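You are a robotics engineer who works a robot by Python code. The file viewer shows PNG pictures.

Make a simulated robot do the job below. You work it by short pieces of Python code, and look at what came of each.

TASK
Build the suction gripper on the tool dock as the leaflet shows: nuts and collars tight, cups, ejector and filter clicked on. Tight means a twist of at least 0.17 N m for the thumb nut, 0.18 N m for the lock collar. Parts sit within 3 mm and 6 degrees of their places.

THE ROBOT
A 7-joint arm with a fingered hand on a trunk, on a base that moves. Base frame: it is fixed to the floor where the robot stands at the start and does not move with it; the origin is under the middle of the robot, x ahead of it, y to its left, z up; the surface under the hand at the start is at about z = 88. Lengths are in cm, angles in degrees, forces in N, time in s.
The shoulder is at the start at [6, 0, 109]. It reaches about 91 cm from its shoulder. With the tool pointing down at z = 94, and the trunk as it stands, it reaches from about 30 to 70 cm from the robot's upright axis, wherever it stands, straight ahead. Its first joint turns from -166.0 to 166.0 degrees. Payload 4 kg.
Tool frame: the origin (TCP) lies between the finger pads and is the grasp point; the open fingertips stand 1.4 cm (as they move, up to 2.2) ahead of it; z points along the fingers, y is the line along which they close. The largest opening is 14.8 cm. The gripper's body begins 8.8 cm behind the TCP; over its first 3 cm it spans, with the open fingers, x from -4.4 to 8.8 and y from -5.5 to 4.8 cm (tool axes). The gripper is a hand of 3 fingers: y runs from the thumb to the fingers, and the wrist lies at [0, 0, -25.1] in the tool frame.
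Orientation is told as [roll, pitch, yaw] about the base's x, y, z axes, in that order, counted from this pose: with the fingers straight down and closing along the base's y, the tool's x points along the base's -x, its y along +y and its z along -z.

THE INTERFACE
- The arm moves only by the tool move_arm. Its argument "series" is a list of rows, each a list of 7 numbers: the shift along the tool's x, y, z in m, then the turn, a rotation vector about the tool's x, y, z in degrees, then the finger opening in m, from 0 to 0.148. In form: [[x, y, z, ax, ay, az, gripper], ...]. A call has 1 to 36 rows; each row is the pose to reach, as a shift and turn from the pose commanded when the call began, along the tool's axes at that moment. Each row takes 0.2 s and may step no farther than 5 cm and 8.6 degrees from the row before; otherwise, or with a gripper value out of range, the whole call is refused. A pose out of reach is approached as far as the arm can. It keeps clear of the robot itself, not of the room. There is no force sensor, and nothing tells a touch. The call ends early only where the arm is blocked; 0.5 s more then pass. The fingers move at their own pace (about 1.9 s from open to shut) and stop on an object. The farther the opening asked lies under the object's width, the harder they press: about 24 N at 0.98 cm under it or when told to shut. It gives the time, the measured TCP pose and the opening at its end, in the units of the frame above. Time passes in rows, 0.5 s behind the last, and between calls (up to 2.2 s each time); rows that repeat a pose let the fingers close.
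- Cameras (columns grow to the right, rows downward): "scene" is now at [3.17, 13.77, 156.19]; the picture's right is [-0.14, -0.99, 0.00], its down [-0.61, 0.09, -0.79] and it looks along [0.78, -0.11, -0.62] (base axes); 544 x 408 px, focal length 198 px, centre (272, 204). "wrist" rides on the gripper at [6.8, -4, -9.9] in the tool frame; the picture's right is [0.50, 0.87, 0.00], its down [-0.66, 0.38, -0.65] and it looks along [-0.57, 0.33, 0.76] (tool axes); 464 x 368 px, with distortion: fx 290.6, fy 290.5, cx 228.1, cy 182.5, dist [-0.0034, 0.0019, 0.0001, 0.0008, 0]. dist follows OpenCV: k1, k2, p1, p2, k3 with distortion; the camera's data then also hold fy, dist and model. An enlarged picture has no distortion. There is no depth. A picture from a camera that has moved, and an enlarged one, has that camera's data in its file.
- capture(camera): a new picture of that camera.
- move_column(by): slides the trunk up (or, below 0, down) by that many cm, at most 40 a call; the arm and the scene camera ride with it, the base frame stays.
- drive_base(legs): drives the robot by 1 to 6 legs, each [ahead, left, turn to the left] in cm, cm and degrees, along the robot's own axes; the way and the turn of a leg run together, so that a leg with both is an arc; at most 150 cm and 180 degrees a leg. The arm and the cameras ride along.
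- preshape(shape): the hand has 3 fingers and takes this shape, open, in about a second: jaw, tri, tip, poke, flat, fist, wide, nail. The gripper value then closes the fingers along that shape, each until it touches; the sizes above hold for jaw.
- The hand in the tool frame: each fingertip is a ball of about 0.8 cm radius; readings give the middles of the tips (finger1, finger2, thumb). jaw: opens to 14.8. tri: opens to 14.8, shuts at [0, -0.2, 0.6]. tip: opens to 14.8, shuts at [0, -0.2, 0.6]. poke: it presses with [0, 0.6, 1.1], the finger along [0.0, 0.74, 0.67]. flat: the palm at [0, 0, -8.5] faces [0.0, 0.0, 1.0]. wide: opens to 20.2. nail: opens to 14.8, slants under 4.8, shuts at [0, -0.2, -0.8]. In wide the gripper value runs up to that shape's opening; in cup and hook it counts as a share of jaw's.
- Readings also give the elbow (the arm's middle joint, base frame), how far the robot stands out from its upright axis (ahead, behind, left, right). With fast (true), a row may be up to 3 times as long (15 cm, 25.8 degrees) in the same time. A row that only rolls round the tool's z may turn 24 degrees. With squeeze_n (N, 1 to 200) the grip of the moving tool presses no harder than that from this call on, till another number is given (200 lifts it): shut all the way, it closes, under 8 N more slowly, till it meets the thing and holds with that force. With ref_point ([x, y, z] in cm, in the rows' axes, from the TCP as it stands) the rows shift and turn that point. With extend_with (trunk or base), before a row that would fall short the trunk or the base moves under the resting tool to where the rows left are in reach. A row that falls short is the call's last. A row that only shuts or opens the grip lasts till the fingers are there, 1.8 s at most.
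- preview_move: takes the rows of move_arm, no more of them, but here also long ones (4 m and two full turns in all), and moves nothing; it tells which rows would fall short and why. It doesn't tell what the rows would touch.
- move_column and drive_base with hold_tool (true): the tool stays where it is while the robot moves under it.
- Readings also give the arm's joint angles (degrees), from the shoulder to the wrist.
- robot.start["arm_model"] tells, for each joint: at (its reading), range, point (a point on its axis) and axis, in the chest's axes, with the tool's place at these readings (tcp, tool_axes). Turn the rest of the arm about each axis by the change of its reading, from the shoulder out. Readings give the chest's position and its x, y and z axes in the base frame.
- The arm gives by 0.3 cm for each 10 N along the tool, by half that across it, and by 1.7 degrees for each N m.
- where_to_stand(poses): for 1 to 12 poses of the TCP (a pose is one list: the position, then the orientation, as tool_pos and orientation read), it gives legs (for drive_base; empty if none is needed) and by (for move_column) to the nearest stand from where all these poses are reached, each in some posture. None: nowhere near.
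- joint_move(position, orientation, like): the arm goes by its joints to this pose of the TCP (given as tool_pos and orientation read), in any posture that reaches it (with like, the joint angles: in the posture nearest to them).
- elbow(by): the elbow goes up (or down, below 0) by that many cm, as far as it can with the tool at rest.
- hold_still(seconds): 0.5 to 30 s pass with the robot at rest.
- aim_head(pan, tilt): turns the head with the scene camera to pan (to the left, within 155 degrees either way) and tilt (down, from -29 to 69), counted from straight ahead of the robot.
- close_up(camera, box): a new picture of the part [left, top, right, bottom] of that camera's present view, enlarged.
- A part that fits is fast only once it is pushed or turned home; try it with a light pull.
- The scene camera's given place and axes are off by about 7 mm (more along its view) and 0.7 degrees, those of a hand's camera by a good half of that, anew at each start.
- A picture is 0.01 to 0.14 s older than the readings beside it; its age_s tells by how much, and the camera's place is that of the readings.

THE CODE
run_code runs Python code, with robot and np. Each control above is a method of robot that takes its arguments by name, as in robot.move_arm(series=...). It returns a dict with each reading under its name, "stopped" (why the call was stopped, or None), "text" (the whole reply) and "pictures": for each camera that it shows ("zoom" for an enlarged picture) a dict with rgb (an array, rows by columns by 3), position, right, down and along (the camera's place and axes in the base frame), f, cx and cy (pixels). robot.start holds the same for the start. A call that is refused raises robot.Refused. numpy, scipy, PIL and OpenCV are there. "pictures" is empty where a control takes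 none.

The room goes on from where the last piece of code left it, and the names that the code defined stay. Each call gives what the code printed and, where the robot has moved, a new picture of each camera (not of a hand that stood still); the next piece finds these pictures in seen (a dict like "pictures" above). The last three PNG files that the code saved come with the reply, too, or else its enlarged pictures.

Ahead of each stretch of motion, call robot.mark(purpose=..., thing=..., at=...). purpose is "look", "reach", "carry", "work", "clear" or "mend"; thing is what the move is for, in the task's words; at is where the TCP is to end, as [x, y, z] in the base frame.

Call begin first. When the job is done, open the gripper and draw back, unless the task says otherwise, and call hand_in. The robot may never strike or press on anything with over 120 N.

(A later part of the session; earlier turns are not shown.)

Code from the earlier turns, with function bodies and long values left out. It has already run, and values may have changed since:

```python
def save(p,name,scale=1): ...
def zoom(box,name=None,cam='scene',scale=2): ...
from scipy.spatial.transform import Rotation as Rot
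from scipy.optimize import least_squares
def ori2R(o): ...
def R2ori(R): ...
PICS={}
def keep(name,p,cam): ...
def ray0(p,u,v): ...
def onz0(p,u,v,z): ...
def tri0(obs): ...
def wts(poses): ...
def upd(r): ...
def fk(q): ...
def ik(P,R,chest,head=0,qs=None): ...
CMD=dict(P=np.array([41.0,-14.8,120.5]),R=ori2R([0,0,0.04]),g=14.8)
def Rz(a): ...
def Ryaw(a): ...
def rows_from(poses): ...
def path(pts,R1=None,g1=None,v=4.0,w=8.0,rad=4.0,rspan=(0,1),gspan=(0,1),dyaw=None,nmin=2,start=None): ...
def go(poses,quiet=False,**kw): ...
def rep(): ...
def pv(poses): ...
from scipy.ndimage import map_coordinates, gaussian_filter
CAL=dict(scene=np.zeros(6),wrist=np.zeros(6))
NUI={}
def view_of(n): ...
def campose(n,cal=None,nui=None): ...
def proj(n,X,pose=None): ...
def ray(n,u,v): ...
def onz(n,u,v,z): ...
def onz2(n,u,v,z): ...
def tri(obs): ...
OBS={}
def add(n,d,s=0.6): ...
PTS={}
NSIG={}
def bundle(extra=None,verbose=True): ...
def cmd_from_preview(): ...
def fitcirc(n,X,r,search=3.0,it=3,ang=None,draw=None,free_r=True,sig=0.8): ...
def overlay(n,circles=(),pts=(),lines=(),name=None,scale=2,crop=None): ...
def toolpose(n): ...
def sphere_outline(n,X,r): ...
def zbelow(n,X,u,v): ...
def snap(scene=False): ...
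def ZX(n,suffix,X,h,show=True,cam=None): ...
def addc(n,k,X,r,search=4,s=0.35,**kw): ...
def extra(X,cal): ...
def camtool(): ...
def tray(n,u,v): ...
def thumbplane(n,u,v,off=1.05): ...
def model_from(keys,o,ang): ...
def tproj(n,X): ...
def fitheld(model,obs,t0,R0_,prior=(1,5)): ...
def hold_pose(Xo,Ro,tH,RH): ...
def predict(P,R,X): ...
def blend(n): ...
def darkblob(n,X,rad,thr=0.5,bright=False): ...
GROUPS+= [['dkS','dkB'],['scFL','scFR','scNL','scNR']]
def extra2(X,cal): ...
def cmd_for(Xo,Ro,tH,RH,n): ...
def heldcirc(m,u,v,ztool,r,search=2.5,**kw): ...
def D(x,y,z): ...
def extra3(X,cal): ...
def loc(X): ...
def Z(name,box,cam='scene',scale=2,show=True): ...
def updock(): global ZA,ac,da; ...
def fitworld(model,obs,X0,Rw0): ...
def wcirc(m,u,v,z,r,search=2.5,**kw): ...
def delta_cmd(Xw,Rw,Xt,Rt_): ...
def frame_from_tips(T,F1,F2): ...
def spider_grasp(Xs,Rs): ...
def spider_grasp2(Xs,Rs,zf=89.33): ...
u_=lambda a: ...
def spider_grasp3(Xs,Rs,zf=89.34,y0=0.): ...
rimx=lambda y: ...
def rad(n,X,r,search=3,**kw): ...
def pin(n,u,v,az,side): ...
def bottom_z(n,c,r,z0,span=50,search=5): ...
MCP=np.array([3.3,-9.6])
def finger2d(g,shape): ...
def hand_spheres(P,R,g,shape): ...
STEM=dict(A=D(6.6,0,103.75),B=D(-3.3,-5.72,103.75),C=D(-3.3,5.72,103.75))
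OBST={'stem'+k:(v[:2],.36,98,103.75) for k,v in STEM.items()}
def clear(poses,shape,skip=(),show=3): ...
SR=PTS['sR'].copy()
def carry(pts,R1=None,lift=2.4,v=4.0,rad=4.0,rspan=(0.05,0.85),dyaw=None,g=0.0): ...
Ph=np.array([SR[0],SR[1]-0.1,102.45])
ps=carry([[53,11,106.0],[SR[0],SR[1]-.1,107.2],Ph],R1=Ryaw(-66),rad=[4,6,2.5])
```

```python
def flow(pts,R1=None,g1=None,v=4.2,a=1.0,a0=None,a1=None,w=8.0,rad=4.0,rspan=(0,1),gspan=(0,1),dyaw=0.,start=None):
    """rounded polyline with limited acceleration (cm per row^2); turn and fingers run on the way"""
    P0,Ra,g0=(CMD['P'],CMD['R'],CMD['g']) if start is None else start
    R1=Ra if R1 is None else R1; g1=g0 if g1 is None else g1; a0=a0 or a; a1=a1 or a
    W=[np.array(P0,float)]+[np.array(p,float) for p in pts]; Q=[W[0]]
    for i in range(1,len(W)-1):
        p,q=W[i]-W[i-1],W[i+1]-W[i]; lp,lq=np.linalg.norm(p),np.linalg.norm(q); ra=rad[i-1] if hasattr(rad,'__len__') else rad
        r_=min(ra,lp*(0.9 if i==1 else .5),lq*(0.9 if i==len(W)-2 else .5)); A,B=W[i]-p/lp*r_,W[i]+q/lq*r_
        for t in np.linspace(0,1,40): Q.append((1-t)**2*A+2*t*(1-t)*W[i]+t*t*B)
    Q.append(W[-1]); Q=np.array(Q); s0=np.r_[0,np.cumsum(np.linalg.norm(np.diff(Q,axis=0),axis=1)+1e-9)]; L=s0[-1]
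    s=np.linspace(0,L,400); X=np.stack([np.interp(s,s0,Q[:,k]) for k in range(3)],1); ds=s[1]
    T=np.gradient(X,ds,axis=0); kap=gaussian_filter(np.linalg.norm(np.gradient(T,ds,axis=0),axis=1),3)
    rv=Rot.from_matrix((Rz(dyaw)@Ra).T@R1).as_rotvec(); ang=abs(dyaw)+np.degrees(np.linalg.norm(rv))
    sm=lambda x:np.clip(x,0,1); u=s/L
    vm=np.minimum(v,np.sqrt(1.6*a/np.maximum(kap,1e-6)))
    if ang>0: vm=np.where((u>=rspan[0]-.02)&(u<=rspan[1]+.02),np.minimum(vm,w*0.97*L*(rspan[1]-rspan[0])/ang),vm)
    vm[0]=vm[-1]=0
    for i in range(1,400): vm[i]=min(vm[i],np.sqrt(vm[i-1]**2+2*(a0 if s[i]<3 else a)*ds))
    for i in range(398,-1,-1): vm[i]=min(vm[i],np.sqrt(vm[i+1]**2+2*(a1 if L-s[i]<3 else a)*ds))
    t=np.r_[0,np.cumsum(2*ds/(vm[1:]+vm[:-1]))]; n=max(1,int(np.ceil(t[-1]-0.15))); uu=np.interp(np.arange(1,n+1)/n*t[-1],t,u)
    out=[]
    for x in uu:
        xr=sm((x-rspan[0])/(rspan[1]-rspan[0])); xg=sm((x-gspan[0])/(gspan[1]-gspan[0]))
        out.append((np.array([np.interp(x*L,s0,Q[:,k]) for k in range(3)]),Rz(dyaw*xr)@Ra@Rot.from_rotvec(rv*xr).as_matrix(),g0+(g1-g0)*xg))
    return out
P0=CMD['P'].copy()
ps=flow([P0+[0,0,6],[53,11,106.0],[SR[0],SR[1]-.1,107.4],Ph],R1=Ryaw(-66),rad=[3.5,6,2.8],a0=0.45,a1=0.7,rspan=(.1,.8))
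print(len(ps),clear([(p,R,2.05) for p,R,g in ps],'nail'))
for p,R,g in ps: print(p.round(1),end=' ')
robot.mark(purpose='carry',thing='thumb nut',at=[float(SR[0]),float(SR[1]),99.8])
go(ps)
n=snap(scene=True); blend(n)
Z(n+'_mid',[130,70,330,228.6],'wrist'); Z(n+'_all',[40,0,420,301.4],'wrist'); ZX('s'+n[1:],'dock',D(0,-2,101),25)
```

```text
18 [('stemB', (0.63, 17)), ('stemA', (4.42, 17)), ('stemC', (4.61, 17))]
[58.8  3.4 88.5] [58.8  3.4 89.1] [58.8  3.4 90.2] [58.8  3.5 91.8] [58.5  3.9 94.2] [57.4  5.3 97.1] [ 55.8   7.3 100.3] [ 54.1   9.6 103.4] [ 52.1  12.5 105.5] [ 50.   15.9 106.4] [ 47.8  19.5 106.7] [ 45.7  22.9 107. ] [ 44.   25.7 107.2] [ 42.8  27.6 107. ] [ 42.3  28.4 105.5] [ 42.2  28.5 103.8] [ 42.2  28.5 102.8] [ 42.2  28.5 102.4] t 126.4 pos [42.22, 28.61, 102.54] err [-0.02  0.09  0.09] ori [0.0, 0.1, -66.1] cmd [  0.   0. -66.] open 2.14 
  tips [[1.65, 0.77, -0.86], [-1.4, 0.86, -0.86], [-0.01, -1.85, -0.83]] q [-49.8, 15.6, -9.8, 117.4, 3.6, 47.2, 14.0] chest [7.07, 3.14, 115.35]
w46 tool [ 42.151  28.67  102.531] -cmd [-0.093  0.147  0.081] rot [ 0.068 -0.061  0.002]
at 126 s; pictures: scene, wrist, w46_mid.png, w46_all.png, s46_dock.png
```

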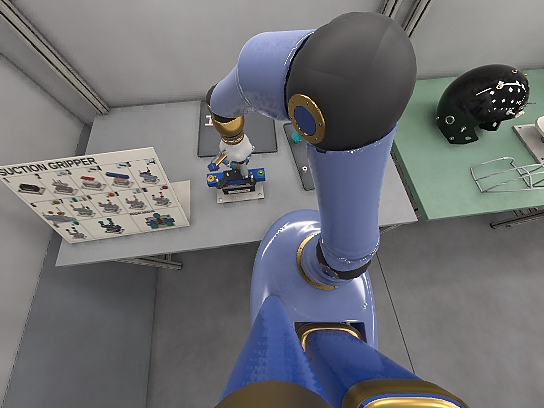

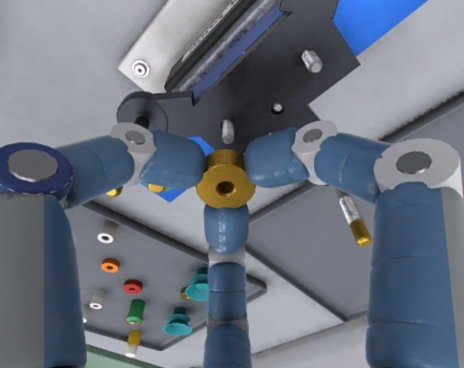

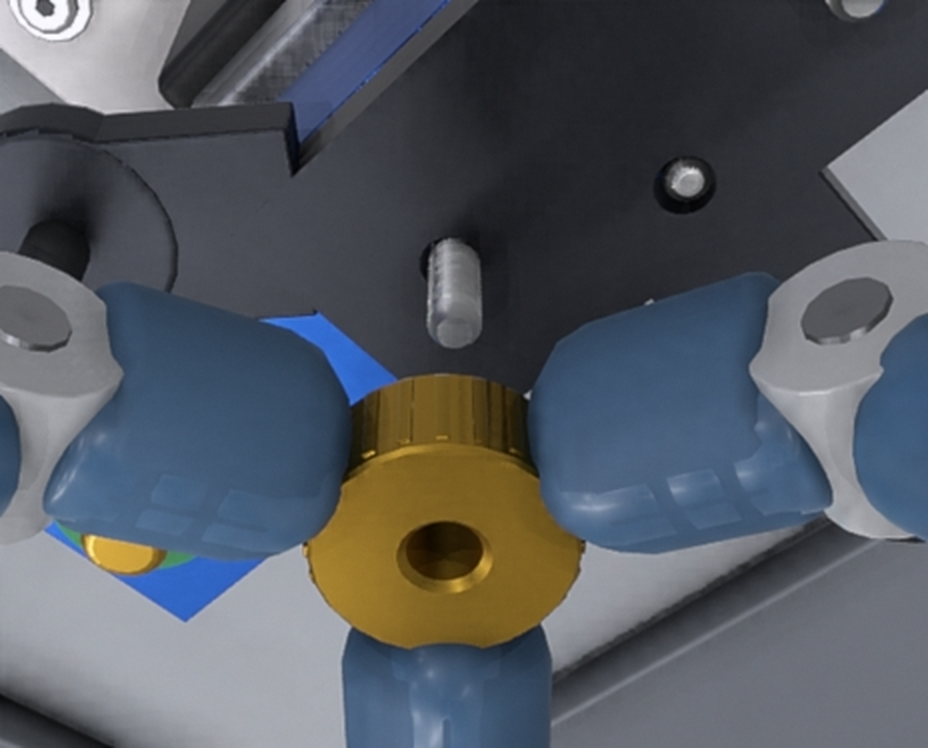

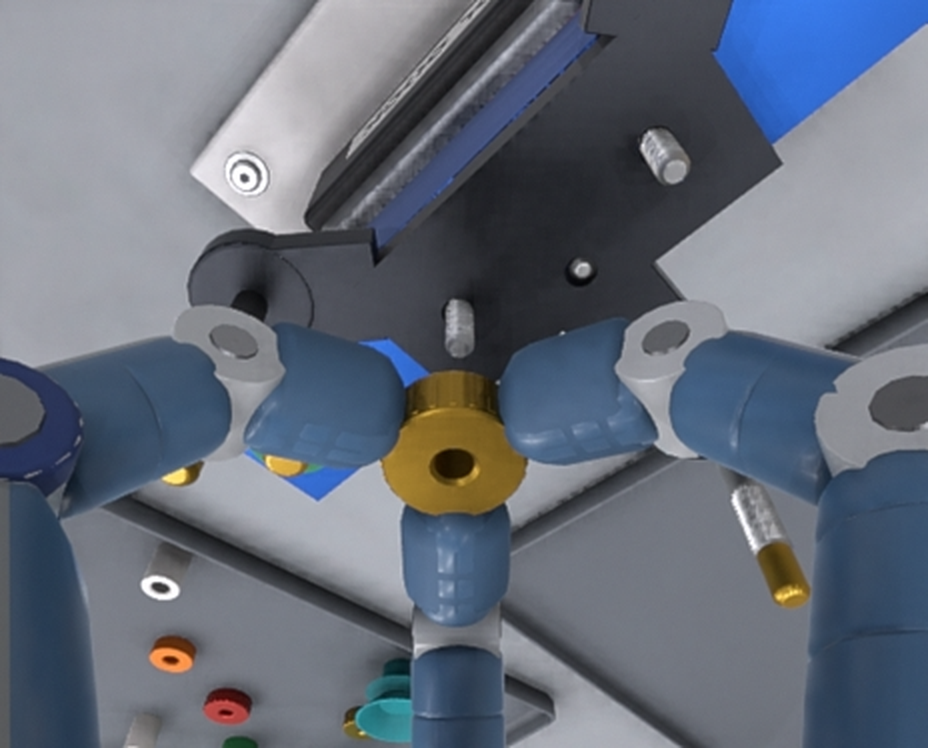

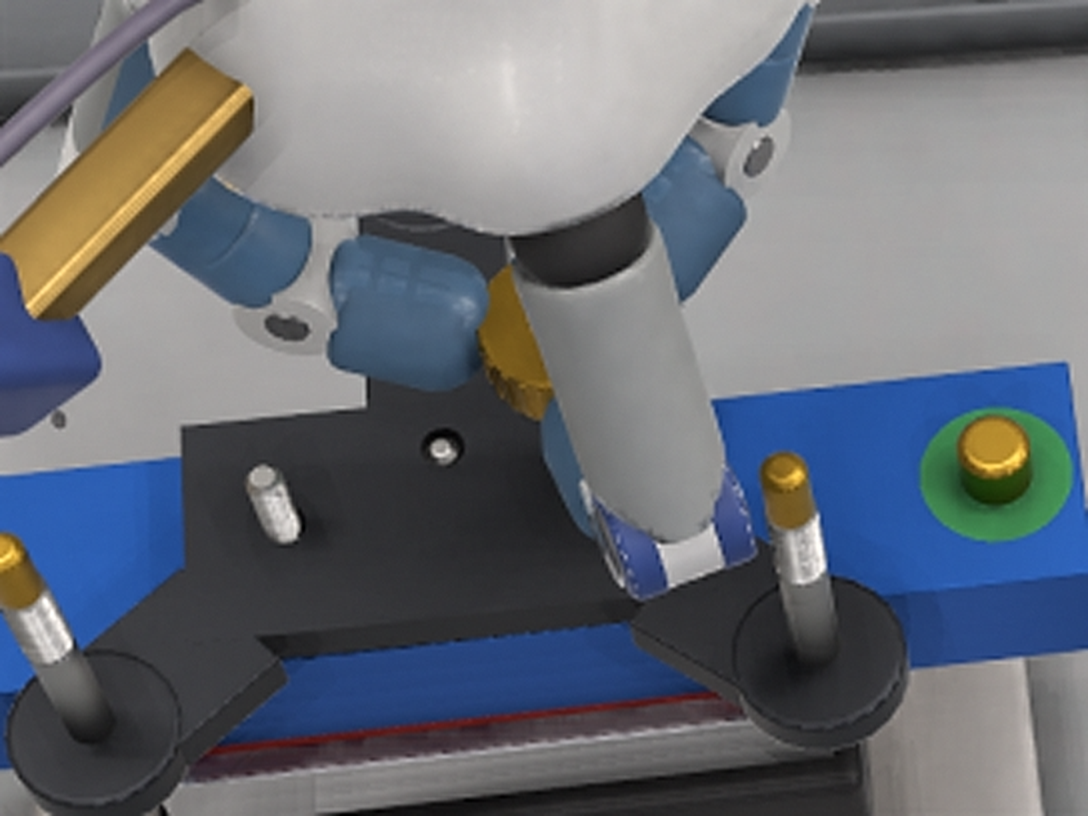

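```python
def viewfit(view,obs,sig=(.15,.15,.10,.2,.2,.2),quiet=False):
    """fit only this view's pose correction to known points; obs=[(pic,key or point,u,v,sigma)] in 2x px"""
    def res(x):
        nui=dict(NUI); nui[view]=x
        return np.r_[np.concatenate([(proj(n,PTS[k] if isinstance(k,str) else k,campose(n,CAL,nui))-[u/2,v/2])/s for n,k,u,v,s in obs]),x/np.array(sig)]
    s=least_squares(res,np.zeros(6),loss='soft_l1',f_scale=2.); NUI[view]=s.x
    if not quiet: print(view,'corr',s.x.round(2),'sd',np.sqrt(np.diag(np.linalg.inv(s.jac.T@s.jac))).round(2),'res',s.fun[:-6].round(1))
def ringfit(n,rings,t0,tilt_sig=4.,search=(5,2.5,2),z_sig=0.5,draw=None,sig=0.8):
    """5-dof pose (tool frame) of a round held part; rings=[(r,depth below top,angles or None)], angles from the camera's side"""
    p=PICS[n]; im=gaussian_filter(np.asarray(p['rgb'],float),(sig,sig,0)); H,W=im.shape[:2]; x=np.r_[t0,0,0].astype(float); a0=np.degrees(np.arctan2(-4,6.8))
    M=[];T=[]
    for r,d,ang in rings:
        th=np.radians(a0+(np.arange(0,360,6.) if ang is None else np.asarray(ang,float)))
        M.append(np.stack([r*np.cos(th),r*np.sin(th),0*th+d],1)); T.append(np.stack([r*np.cos(th+.01),r*np.sin(th+.01),0*th+d],1))
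    idx=np.concatenate([[i]*len(m) for i,m in enumerate(M)]); M=np.vstack(M);T=np.vstack(T)
    def pr(x,M): return tproj(n,x[:3]+M@Rot.from_rotvec([x[3],x[4],0],degrees=True).as_matrix().T)
    def samp(Q): return np.stack([map_coordinates(im[...,c],[Q[...,1]-.5,Q[...,0]-.5],order=1,mode='nearest') for c in range(3)],-1)
    for se in search:
        uv=pr(x,M); t=pr(x,T)-uv; N=np.stack([t[:,1],-t[:,0]],1); N/=np.linalg.norm(N,axis=1)[:,None]; s=np.arange(-se,se+.01,.1)
        Q=uv[:,None]+N[:,None]*s[None,:,None]; G=np.linalg.norm(samp(Q+.6*N[:,None])-samp(Q-.6*N[:,None]),axis=-1); j=G.argmax(1); E=Q[np.arange(len(M)),j]
        ok=(j>0)&(j<len(s)-1)&(G.max(1)>2.0)
        f=least_squares(lambda y:np.r_[((pr(y,M)-E)*N).sum(1)[ok]/.5,y[3:]/tilt_sig,(y[2]-t0[2])/z_sig],x,loss='cauchy',f_scale=1.); x=f.x
    e=((pr(x,M)-E)*N).sum(1); sd=np.sqrt(np.diag(np.linalg.pinv(f.jac.T@f.jac)))
    print(n,'held',x.round(3),'sd',sd.round(3),'inl',[round(float((ok&(abs(e)<.8))[idx==i].mean()),2) for i in range(len(rings))])
    if draw:
        from PIL import Image,ImageDraw
        I=Image.fromarray(np.asarray(p['rgb'],np.uint8)).resize((W*2,H*2),Image.LANCZOS); d=ImageDraw.Draw(I)
        for u,v in 2*pr(x,M): d.ellipse([u-1,v-1,u+1,v+1],fill=(0,255,0))
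        I.save(draw)
    return x[:3],Rot.from_rotvec([x[3],x[4],0],degrees=True).as_matrix()
ar=lambda *a:np.concatenate([np.arange(a[i],a[i+1]+.1,4.) for i in range(0,len(a),2)])
NUTR=[(1.19,0.02,ar(-30,30,95,150,210,265)),(0.41,0,None),(1.2,1.0,ar(-28,28))]
ringfit('w44_mid',NUTR,[0.058,-0.091,-1.085],draw='a.png')
ringfit('w45_mid',NUTR,[0.08,-0.02,-1.12])
tn,Rn=ringfit('w46_mid',NUTR,[0.03,-0.08,-1.12],draw='b.png')
viewfit('w46',[('w46_mid','sR',454,330,.6),('w46_mid','sP',686,180,.6),('w46_all','sL',675,170,.4),('w46_all','scNR',244,177,.5),('w46_all','wh2',161,587,.6),('w46_all','or3',172,659,.8)][:4])
P,R=toolpose('w46'); print('tool',P,P-CMD['P'],'nut bottom',P+R@(tn+Rn@[0,0,1.0]),'stud',SR, 'stud seen',onz2('w46_mid',454,330,SR[2]))
```

```text
w44_mid held [ 0.126 -0.128 -1.208 -0.851  0.459] sd [0.013 0.008 0.019 0.503 0.359] inl [0.66, 0.95, 1.0]
w45_mid held [ 0.12  -0.032 -1.218 -0.227  0.286] sd [0.013 0.007 0.018 0.416 0.314] inl [0.77, 0.85, 1.0]
w46_mid held [ 0.149 -0.126 -1.309  0.595 -0.68 ] sd [0.015 0.008 0.02  0.357 0.317] inl [0.93, 0.8, 0.73]
w46 corr [-0.01  0.   -0.03  0.06 -0.06  0.06] sd [0.04 0.04 0.04 0.13 0.14 0.14] res [-0.4 -0.   1.  -0.  -0.6 -0.   0.1  0.1]
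tool [ 42.218  28.603 102.468] [-0.027  0.08   0.018] nut bottom [ 42.037  28.672 102.777] stud [42.245 28.623 99.864] stud seen [42.248 28.627 99.864]
at 126 s; pictures: a.png, b.png
```

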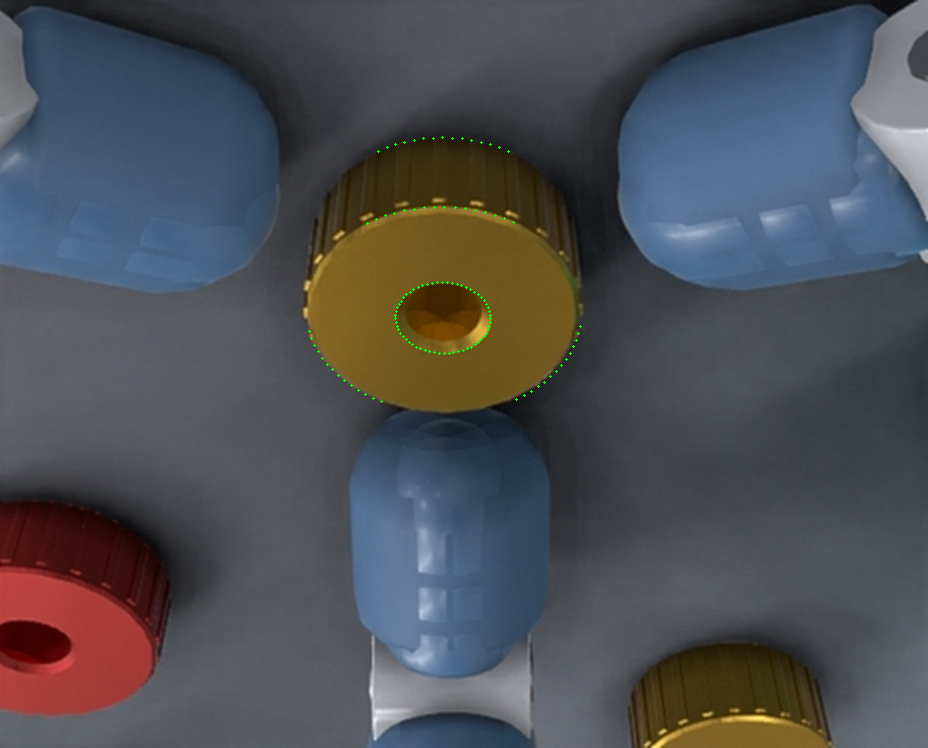

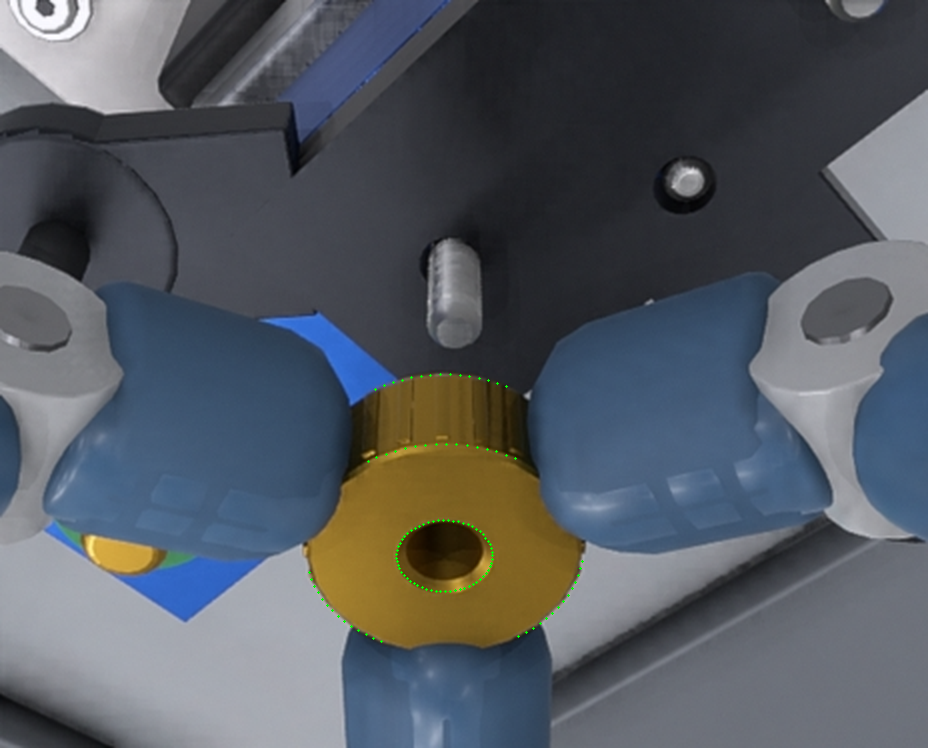

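```python
NUTR=[(1.2,0.02,ar(-30,30,95,150,210,265)),(0.413,0,None),(1.205,1.0,ar(-28,28))]
tn,Rn=ringfit('w46_mid',NUTR,[0.08,-0.08,-1.2])
nb=P+R@(tn+Rn@[0,0,1.0]); d=SR-nb; print(nb,d)
P1=CMD['P']+[d[0],d[1],0]
go(flow([P1+[0,0,-1.0],P1+[0,0,d[2]-0.3]],v=1.0,a=.5,a1=.15,rad=.6))
n=snap(scene=True); blend(n)
Z(n+'_mid',[130,70,330,228.6],'wrist'); Z(n+'_all',[40,0,420,301.4],'wrist')
tn2,Rn2=ringfit(n+'_mid',NUTR,tn)
```

```text
w46_mid held [ 0.117 -0.109 -1.268  0.805 -0.49 ] sd [0.017 0.009 0.023 0.369 0.316] inl [0.84, 0.82, 0.8]
[ 42.061  28.651 102.736] [ 0.183 -0.028 -2.873]
t 128.3 pos [42.42, 28.58, 99.2] err [-0.01  0.09 -0.08] ori [0.1, 0.2, -66.1] cmd [  0.   0. -66.] open 2.14 
  tips [[1.47, 0.76, -0.9], [-1.4, 0.86, -0.86], [-0.01, -1.85, -0.83]] q [-49.0, 19.4, -9.2, 118.9, 4.6, 41.9, 12.9] chest [7.07, 3.14, 115.35]
w47 tool [42.44  28.663 99.34 ] -cmd [0.012 0.168 0.063] rot [ 0.1   -0.161 -0.109]
w47_mid held [ 0.135 -0.124 -1.301  0.998 -0.279] sd [0.014 0.008 0.02  0.429 0.329] inl [0.7, 0.78, 1.0]
at 128 s; pictures: scene, wrist, w47_mid.png, w47_all.png
```

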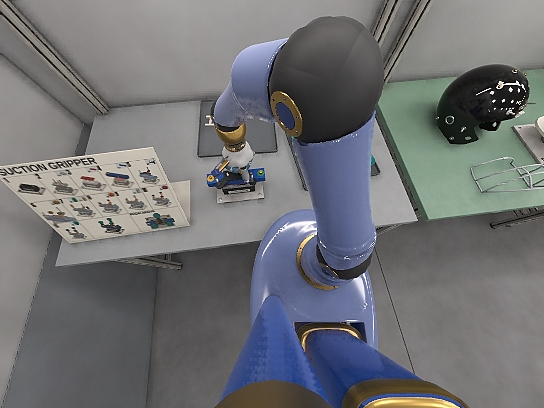

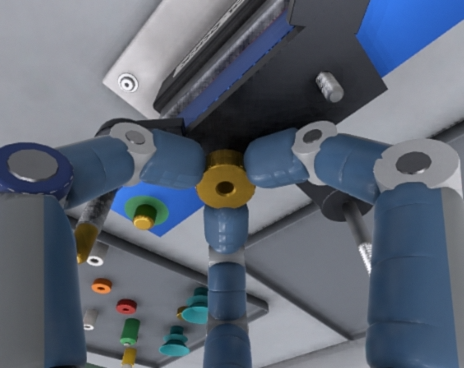

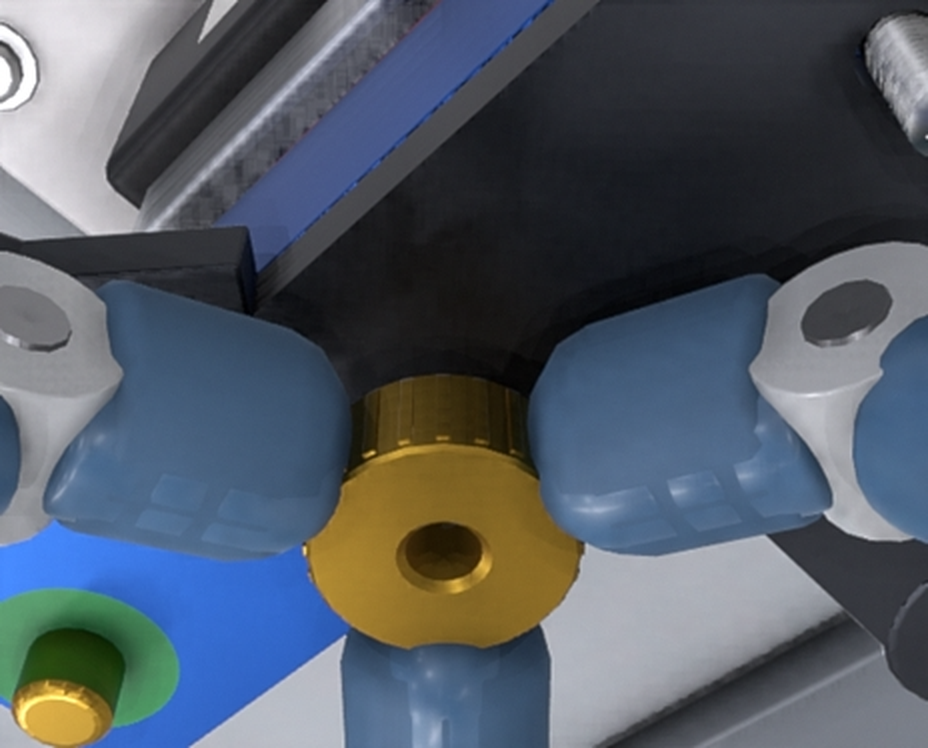

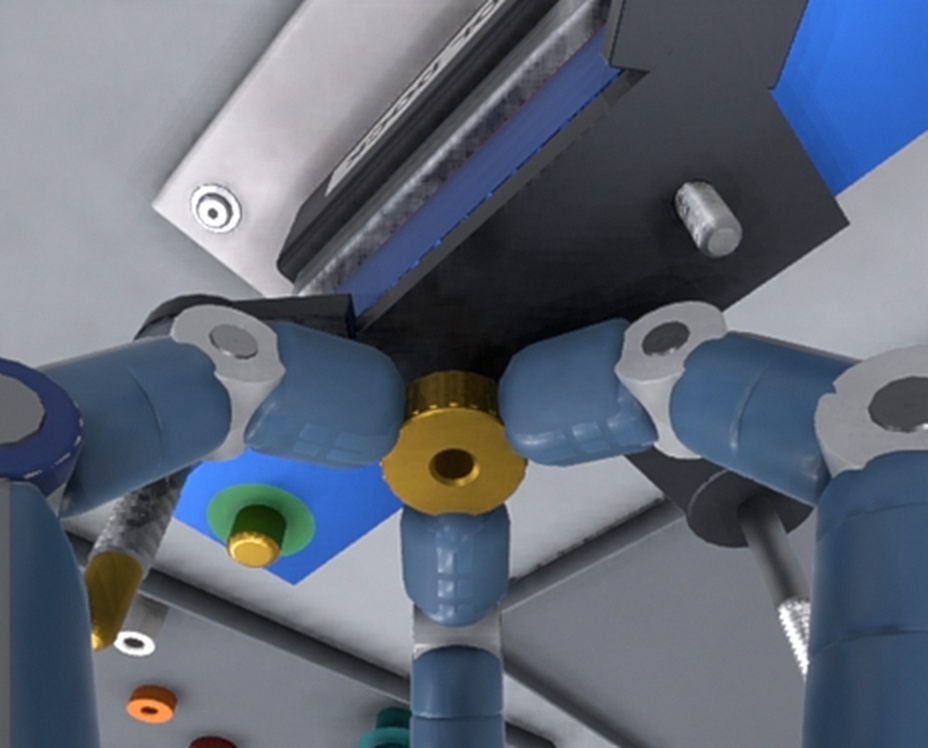

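```python
viewfit('w47',[('w47_all','sL',722,238,.4),('w47_all','scNR',213,213,.5),('w47_all','wh2',134,643,.6),('w47_all','or3',150,709,.8)][:2])
P,R=toolpose('w47'); print('tool',P,P-CMD['P'],'nut bottom',P+R@(tn2+Rn2@[0,0,1.0]),'stud',SR)
Z('w47_ref',[200,0,440,190.3],'wrist',show=False)
go([(CMD['P']+[0,0,-.17*k],CMD['R'],0) for k in (1,2,3)])
n=snap(scene=True); blend(n)
Z(n+'_mid',[130,70,330,228.6],'wrist'); Z(n+'_all',[40,0,420,301.4],'wrist')
tn3,Rn3=ringfit(n+'_mid',NUTR,tn)
```

```text
w47 corr [ 0.    0.02  0.    0.07  0.04 -0.06] sd [0.06 0.04 0.05 0.14 0.18 0.16] res [ 0.   0.1  0.  -0.2]
tool [42.419 28.586 99.265] [-0.009  0.091 -0.013] nut bottom [42.238 28.647 99.565] stud [42.245 28.623 99.864]
t 129.2 pos [42.42, 28.54, 98.81] err [-0.01  0.05  0.04] ori [0.1, 0.2, -66.1] cmd [  0.   0. -66.] open 2.14 
  tips [[1.47, 0.76, -0.9], [-1.4, 0.86, -0.86], [-0.01, -1.85, -0.83]] q [-48.8, 19.9, -9.1, 119.1, 4.8, 41.2, 12.8] chest [7.06, 3.13, 115.35]
w48 tool [42.307 28.569 98.907] -cmd [-0.121  0.074  0.14 ] rot [ 0.138 -0.163 -0.025]
w48_mid held [ 0.148 -0.134 -1.316  1.008  0.019] sd [0.014 0.008 0.02  0.415 0.282] inl [0.68, 0.68, 1.0]
at 129 s; pictures: scene, wrist, w48_mid.png, w48_all.png
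```

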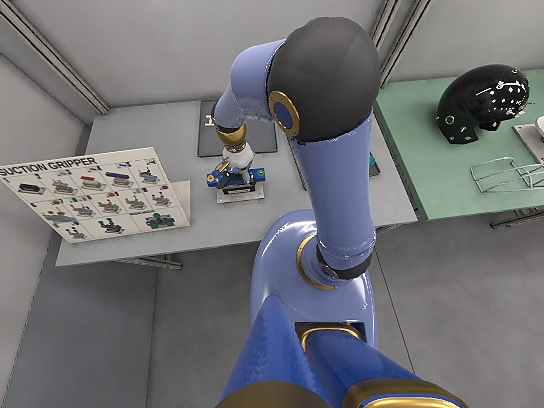

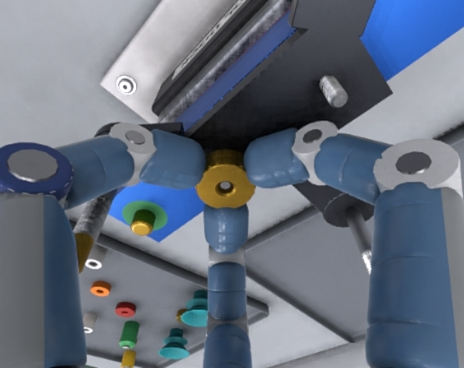

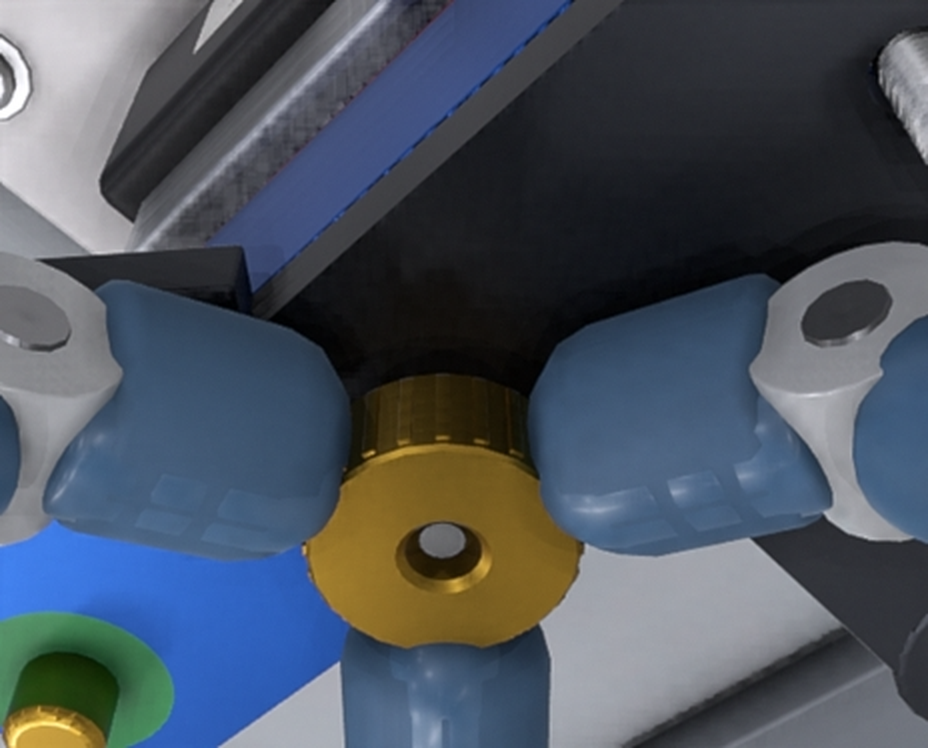

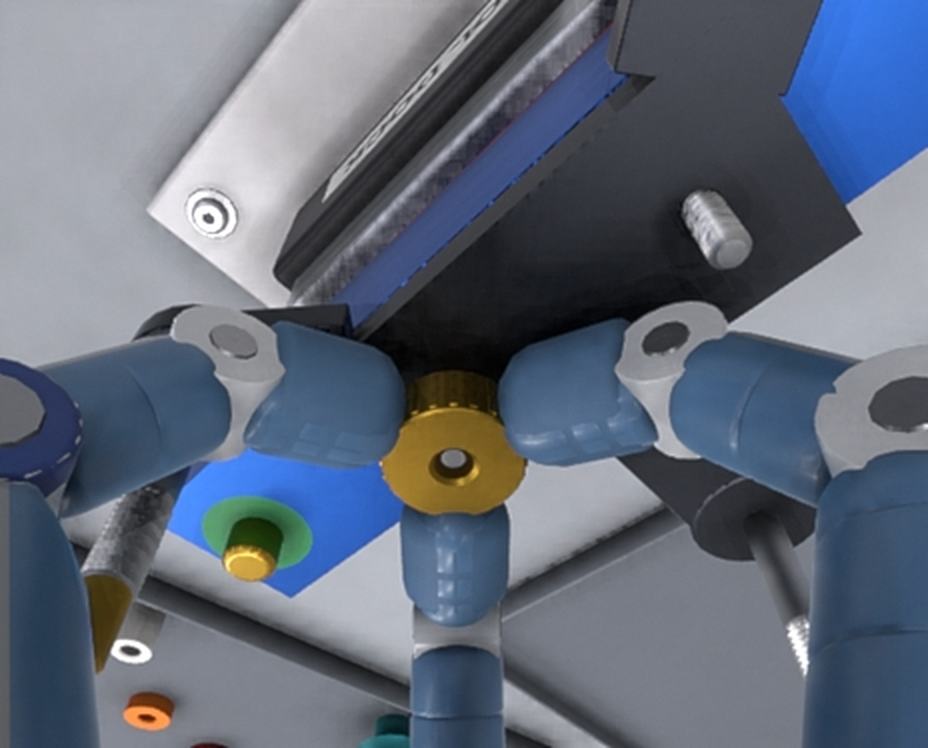

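```python
viewfit('w48',[('w48_all','sL',733,251,.4),('w48_all','scNR',209,217,.5)])
P,R=toolpose('w48'); print('tool',P,P-CMD['P'],'nut bottom',P+R@(tn3+Rn3@[0,0,1.0]),'stud',SR,'seen',onz2('w48_mid',442,540,SR[2]))
print('spider corner', [ (z,loc(onz2('w48_all',860,233,z))) for z in (98.2,98.3,98.4,98.5)])
go([(CMD['P']+[0,0,-.2*k],CMD['R'],0) for k in (1,2)])
n=snap(scene=True); blend(n)
Z(n+'_mid',[130,70,330,228.6],'wrist'); Z(n+'_all',[40,0,420,301.4],'wrist')
tn4,Rn4=ringfit(n+'_mid',NUTR,tn)
```

```text
w48 corr [ 0.03  0.04  0.01 -0.01 -0.02  0.02] sd [0.06 0.03 0.05 0.14 0.18 0.16] res [ 0.  -0.  -0.   0.1]
tool [42.433 28.562 98.829] [0.005 0.067 0.062] nut bottom [42.234 28.635 99.145] stud [42.245 28.623 99.864] seen [42.278 28.596 99.864]
spider corner [(98.2, array([ 2.14 ,  4.123, 98.2  ])), (98.3, array([ 2.068,  4.112, 98.3  ])), (98.4, array([ 1.995,  4.1  , 98.4  ])), (98.5, array([ 1.923,  4.088, 98.5  ]))]
t 129.9 pos [42.31, 28.52, 98.61] err [-0.12  0.03  0.24] ori [0.1, 0.2, -66.1] cmd [  0.   0. -66.] open 2.14 
  tips [[1.47, 0.76, -0.9], [-1.31, 0.7, -0.91], [-0.01, -1.85, -0.83]] q [-48.8, 20.2, -9.0, 119.3, 4.9, 40.7, 12.7] chest [7.04, 3.11, 115.36]
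w49 tool [42.4   28.613 98.672] -cmd [-0.028  0.118  0.305] rot [ 0.137 -0.206 -0.076]
w49_mid held [ 0.147 -0.148 -1.42   0.883  0.829] sd [0.015 0.008 0.021 0.439 0.3  ] inl [0.64, 0.87, 1.0]
at 130 s; pictures: scene, wrist, w49_mid.png, w49_all.png
```

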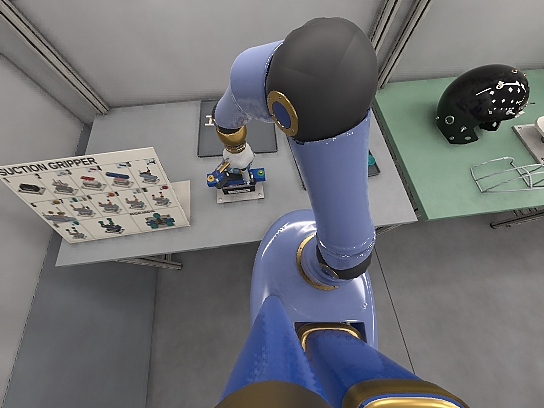

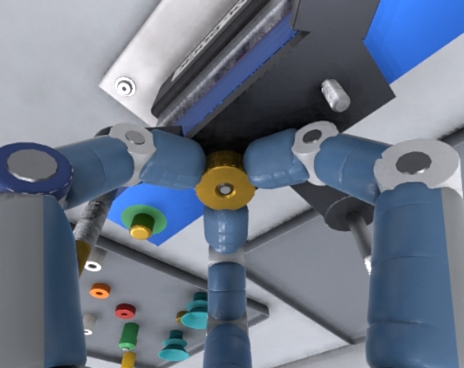

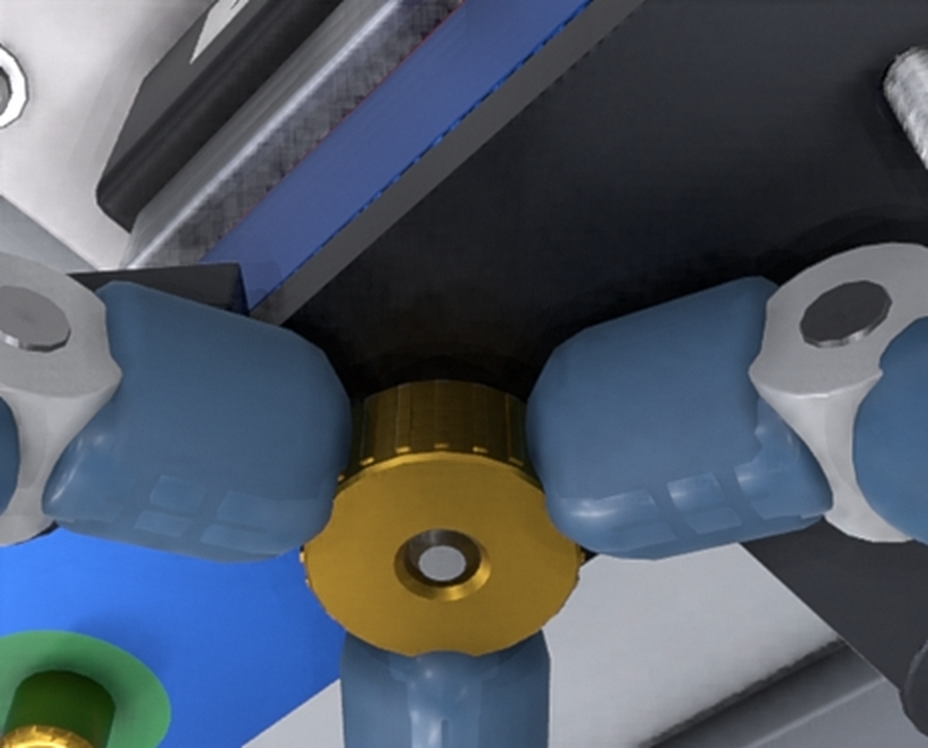

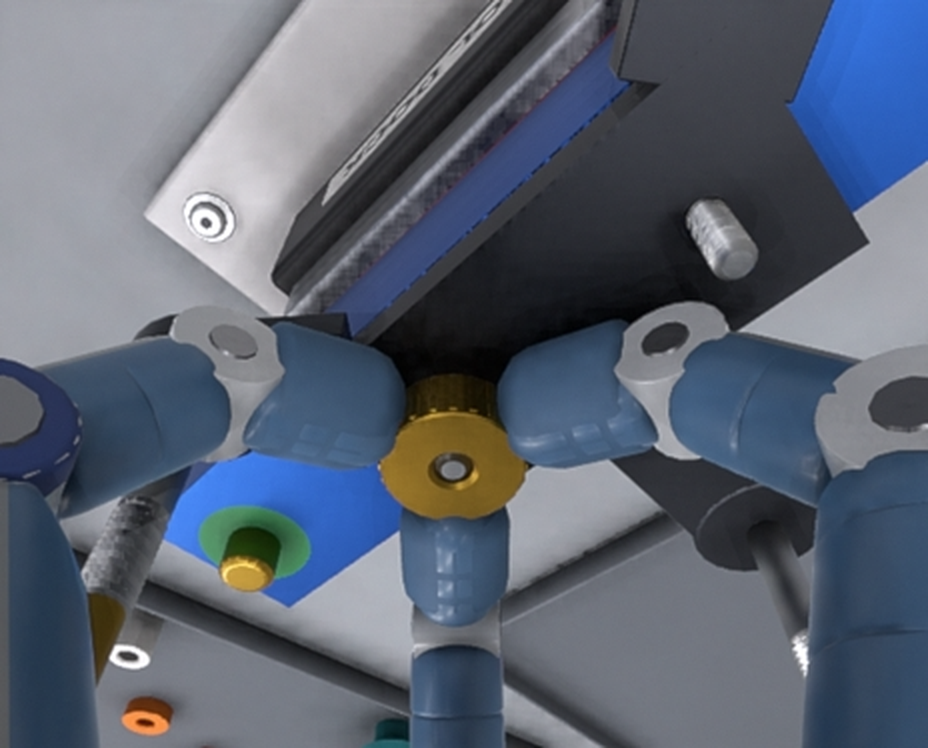

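```python
Z('w49_nut',[185,150,265,213.4],'wrist',show=False)
def turn(dyaw,axis,dz=0.,g=0.,step=15.,start=None):
    P0,R0=(CMD['P'],CMD['R']) if start is None else start[:2]; k=max(1,int(np.ceil(abs(dyaw)/step-1e-6))); out=[]
    A=np.array([axis[0],axis[1],P0[2]])
    for i in range(1,k+1):
        Q=Rz(dyaw*i/k); out.append((A+Q@(P0-A)+[0,0,dz*i/k],Q@R0,g))
    return out
AX=CMD['P']+CMD['R']@[0.08,-0.08,0]
robot.mark(purpose='work',thing='thumb nut',at=CMD['P'].tolist())
go(turn(-44,AX,step=8))
n=snap(scene=True); blend(n)
Z(n+'_mid',[130,70,330,228.6],'wrist'); Z(n+'_all',[40,0,420,301.4],'wrist'); Z(n+'_nut',[185,150,265,213.4],'wrist',show=False)
tn5,Rn5=ringfit(n+'_mid',NUTR,tn4)
from PIL import Image
Image.fromarray(np.hstack([PICS['w49_nut']['rgb'],PICS[n+'_nut']['rgb']]).astype(np.uint8)).save('cmp.png')
```

```text
t 131.4 pos [42.31, 28.49, 98.56] err [-0.06  0.06  0.19] ori [0.1, 0.2, -109.7] cmd [   0.    0. -110.] open 2.13 
  tips [[1.54, 0.84, -0.88], [-1.42, 0.82, -0.92], [-0.01, -1.85, -0.83]] q [-56.3, 20.7, -17.7, 119.6, 9.5, 40.8, 52.1] chest [7.04, 3.11, 115.35]
w50 tool [42.362 28.518 98.558] -cmd [-0.008  0.085  0.191] rot [ 0.06  -0.26   0.255]
w50_mid held [ 0.163 -0.156 -1.438 -0.153  1.071] sd [0.012 0.007 0.016 0.417 0.302] inl [0.43, 0.98, 1.0]
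at 131 s; pictures: scene, wrist, w50_mid.png, w50_all.png, cmp.png
```

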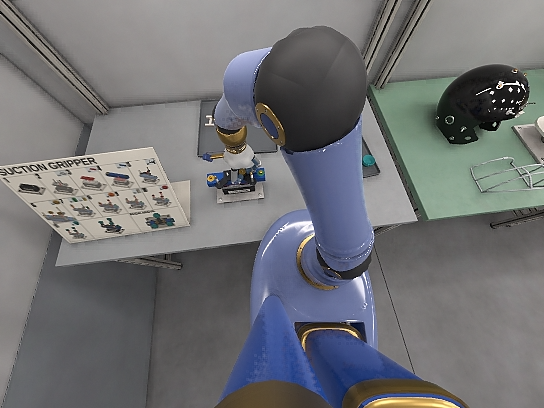

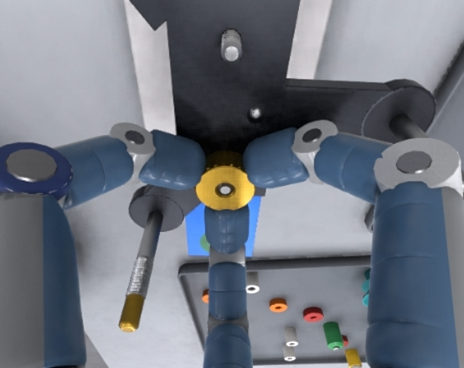

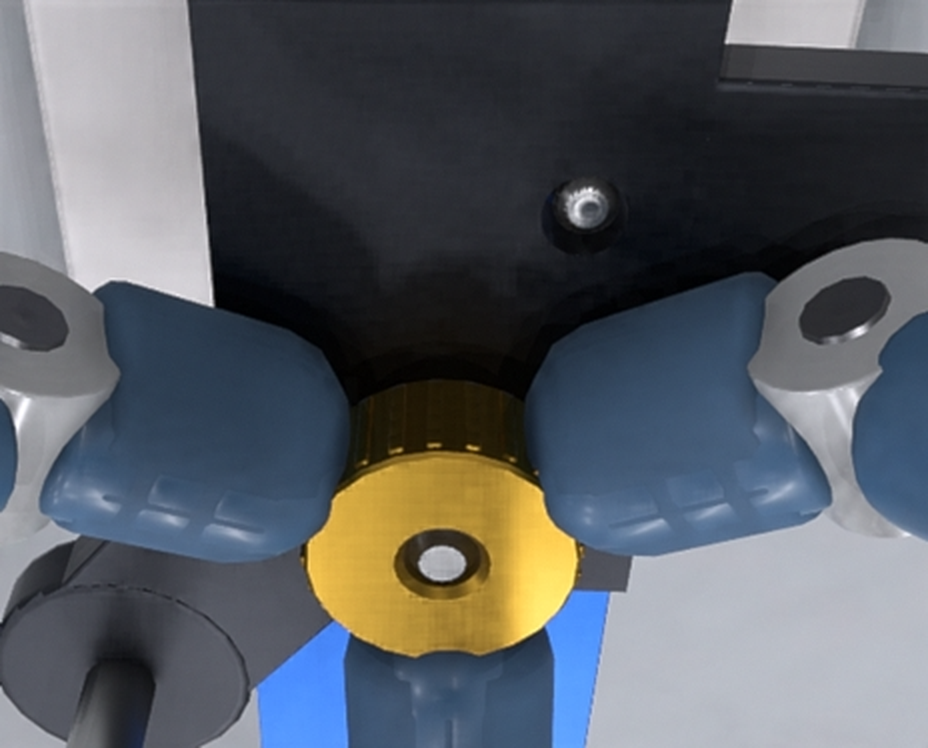

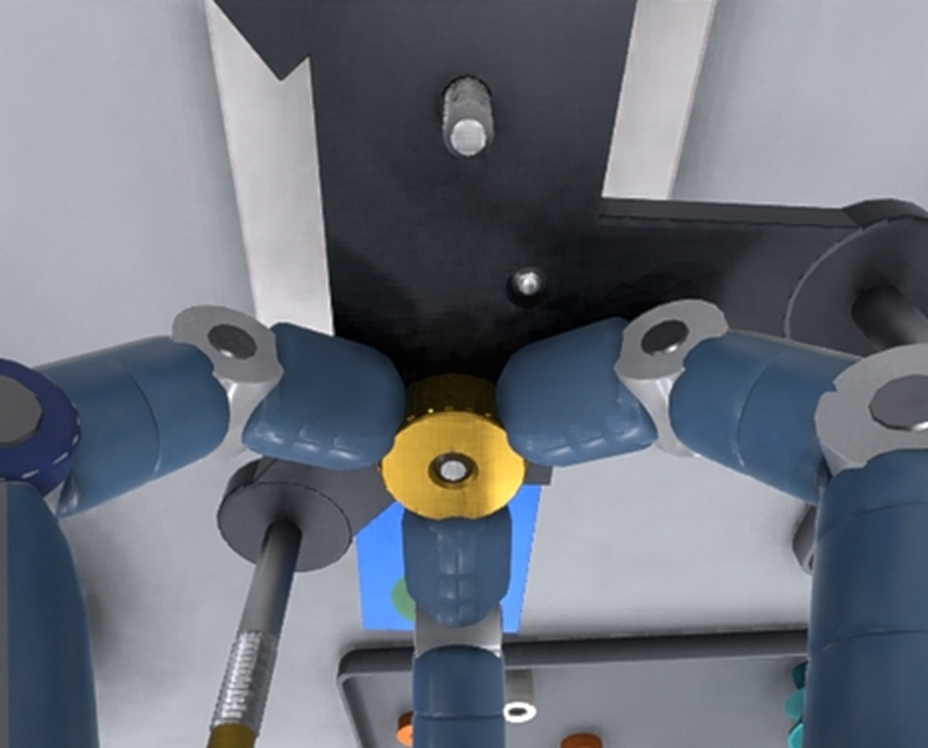

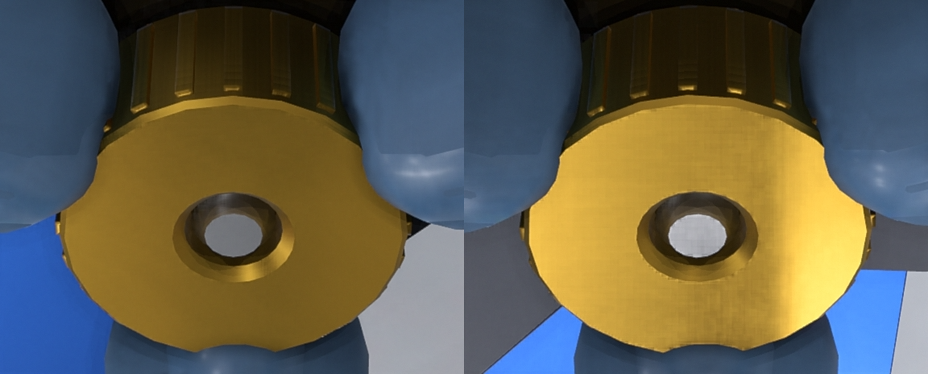

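```python
def nutdepth(m,t0):
    t,Rr=ringfit(m,[(1.2,0.045,ar(-30,30,100,150,210,260)),(0.413,0,None)],t0,tilt_sig=.7,search=(6,3,2),z_sig=.1)
    P,R=toolpose(m); X=P+R@t
    c,rr,rms,sh=fitcirc(m,X,0.2,8); C,d=ray(m,*proj(m,c)); ax=R@Rr@[0,0,1]
    # closest point between the ray and the nut's axis
    A=np.stack([d,-np.array([0,0,1.])],1); s=np.linalg.lstsq(A,X-C,rcond=None)[0]
    print('  stud top r %.3f used %.2f, above nut top by %.3f'%(rr,sh,s[1]),'nut top',X.round(3)); return s[1]
nutdepth('w49_nut',tn4); nutdepth('w50_nut',tn5)
add('w46_all',dict(SFL=(780,161),sL=(675,170),scNR=(244,177),tA=(791,597),SAL=(656,262)),0.5); add('w46_mid',dict(sR=(454,330),sP=(686,180),SAL=(821,171)),0.6)
add('w47_all',dict(SFL=(848,223),sL=(722,238),scNR=(213,213)),0.5)
add('w49_all',dict(SFL=(869,242),sL=(739,260),scNR=(207,222)),0.5); add('w49_mid',dict(sR=(442,563)),.6)
add('w50_all',dict(sL=(468,137),SFR=(551,484)),0.5); add('w50_mid',dict(sR=(443,563),SFR=(627,591),SAL=(718,86),sP=(588,208)),.6)
add('w50',dict(tB=(127*2,327.5*2)),.5)
del OBS[('w46_all','SAL')]; del OBS[('w50_all','SFR')]
GROUPS[-1].append('SAL')
for v in ['w46','w47','w49','w50']: NSIG[v]=np.array([.08,.08,.08,.12,.12,.15])
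F,sd=bundle(extra3,verbose=False); updock()
for k in ['tA','tB','tC','sL','sR','SFL','SFR','SAL','RG']: print(k,PTS[k].round(2),sd[F.index(k)].round(2),loc(PTS[k]))
for n_ in ['w46_all','w46_mid','w47_all','w49_all','w49_mid','w50_all','w50_mid','w50']:
    print(n_,{k:(proj(n_,PTS[k])-o[:2]).round(1).tolist() for (m,k),o in OBS.items() if m==n_ and k in F})
print(CAL)
```

```text
w49_nut held [ 0.117 -0.133 -1.394  0.531  0.648] sd [0.014 0.007 0.017 0.2   0.173] inl [0.71, 0.78]
  stud top r 0.197 used 1.00, above nut top by -0.032 nut top [42.221 28.581 99.898]
w50_nut held [ 0.127 -0.137 -1.396  0.875  0.394] sd [0.013 0.007 0.016 0.161 0.18 ] inl [0.55, 0.83]
  stud top r 0.198 used 1.00, above nut top by -0.019 nut top [42.264 28.632 99.859]
dock [41.896 31.183 94.609] 7.471330281979179
tA [ 48.4   31.93 103.97] [0.05 0.03 0.06] [  6.545  -0.108 103.973]
tB [ 39.28  25.1  103.97] [0.04 0.04 0.06] [ -3.384  -5.687 103.975]
tC [ 37.91  36.41 103.97] [0.04 0.04 0.06] [ -3.274   5.697 103.974]
sL [41.56 33.77 99.84] [0.03 0.03 0.06] [ 0.008  2.61  99.839]
sR [42.24 28.61 99.88] [0.03 0.03 0.06] [ 0.003 -2.594 99.876]
SFL [43.28 35.51 98.47] [0.04 0.03 0.07] [ 1.94   4.106 98.473]
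SFR [44.35 27.27 98.47] [0.03 0.04 0.06] [ 1.927 -4.195 98.469]
SAL [43.71 32.57 98.48] [0.03 0.03 0.07] [ 1.98   1.14  98.476]
RG [42.96 22.41 97.66] [0.04 0.03 0.07] [-0.084 -8.839 97.656]
w46_all {'SFL': [0.2, 0.8], 'sL': [-0.4, -0.4], 'scNR': [0.3, -0.0], 'tA': [0.3, 0.1]}
w46_mid {'sR': [-0.2, -0.0], 'sP': [0.6, -0.5], 'SAL': [-0.8, 0.1]}
w47_all {'SFL': [-0.1, -0.2], 'sL': [0.1, 0.3], 'scNR': [0.0, -0.2]}
w49_all {'SFL': [0.2, -0.2], 'sL': [0.1, 0.6], 'scNR': [-0.3, 0.2]}
w49_mid {'sR': [-0.0, -0.5]}
w50_all {'sL': [0.1, 0.0]}
w50_mid {'sR': [-0.2, -0.1], 'SFR': [-0.1, 0.3], 'SAL': [0.2, -0.5], 'sP': [-0.2, 0.2]}
w50 {'tB': [0.4, 0.2]}
{'scene': array([-0.117,  0.031, -0.226,  0.545, -0.101, -0.228]), 'wrist': array([ 0.152, -0.048,  0.006,  0.037, -0.407,  0.339])}
at 131 s; pictures: none, as the robot has not moved
```

```python
STEM={k:PTS['t'+k].copy() for k in 'ABC'}
OBST.update({'stem'+k:(v[:2],.36,98,103.97) for k,v in STEM.items()})
SR=PTS['sR'].copy(); SL=PTS['sL'].copy()
OBST['studL']=(SL[:2],.3,98,99.9)
viewfit('w50',[('w50_all','sL',468,137,.5),('w50_mid','sR',443,563,.5),('w50_mid','SFR',627,591,.6),('w50_mid','SAL',718,86,.6),('w50','tB',254,655,.5)])
P,R=toolpose('w50'); off=P-CMD['P']; print('true-cmd',off, 'axis in cmd',SR-off, AX)
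for shape,g,z in [('jaw',2.0,100.05),('jaw',3.0,100.05),('jaw',3.0,99.85)]:
    print(shape,g,z,[(y,clear([([SR[0],SR[1],z],Ryaw(y),g)],shape,show=1)[0][1][0]) for y in [-58,-60,-62,-64,-66,-115,-120,-125,-134,-136,-138,-140]])
print([(y,min(clear([([SR[0],SR[1],101.2],Ryaw(y),g)],'jaw',show=1)[0][1][0] for g in np.arange(3,15,1.))) for y in range(-66,-105,-4)])
```

```text
w50 corr [-0.03  0.04  0.11 -0.05  0.09  0.03] sd [0.03 0.02 0.03 0.16 0.13 0.09] res [ 0.1  0.2 -0.5 -0.1 -0.2  0.6  0.3 -0.6  0.8  0.2]
true-cmd [-0.056  0.071  0.207] axis in cmd [42.292 28.541 99.67 ] [42.322 28.535 98.367]
jaw 2.0 100.05 [(-58, -0.13), (-60, 0.03), (-62, 0.18), (-64, 0.34), (-66, 0.49), (-115, 0.75), (-120, 0.66), (-125, 0.68), (-134, 0.51), (-136, 0.36), (-138, 0.2), (-140, 0.05)]
jaw 3.0 100.05 [(-58, -0.1), (-60, 0.05), (-62, 0.21), (-64, 0.36), (-66, 0.52), (-115, 0.47), (-120, 0.36), (-125, 0.38), (-134, 0.54), (-136, 0.38), (-138, 0.23), (-140, 0.07)]
jaw 3.0 99.85 [(-58, -0.1), (-60, 0.05), (-62, 0.21), (-64, 0.36), (-66, 0.52), (-115, 0.43), (-120, 0.31), (-125, 0.33), (-134, 0.54), (-136, 0.38), (-138, 0.23), (-140, 0.07)]
[(-66, 0.31), (-70, 0.6), (-74, 0.9), (-78, 1.21), (-82, 1.52), (-86, 1.81), (-90, 1.81), (-94, 1.54), (-98, 1.32), (-102, 0.91)]
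at 131 s; pictures: none, as the robot has not moved
```

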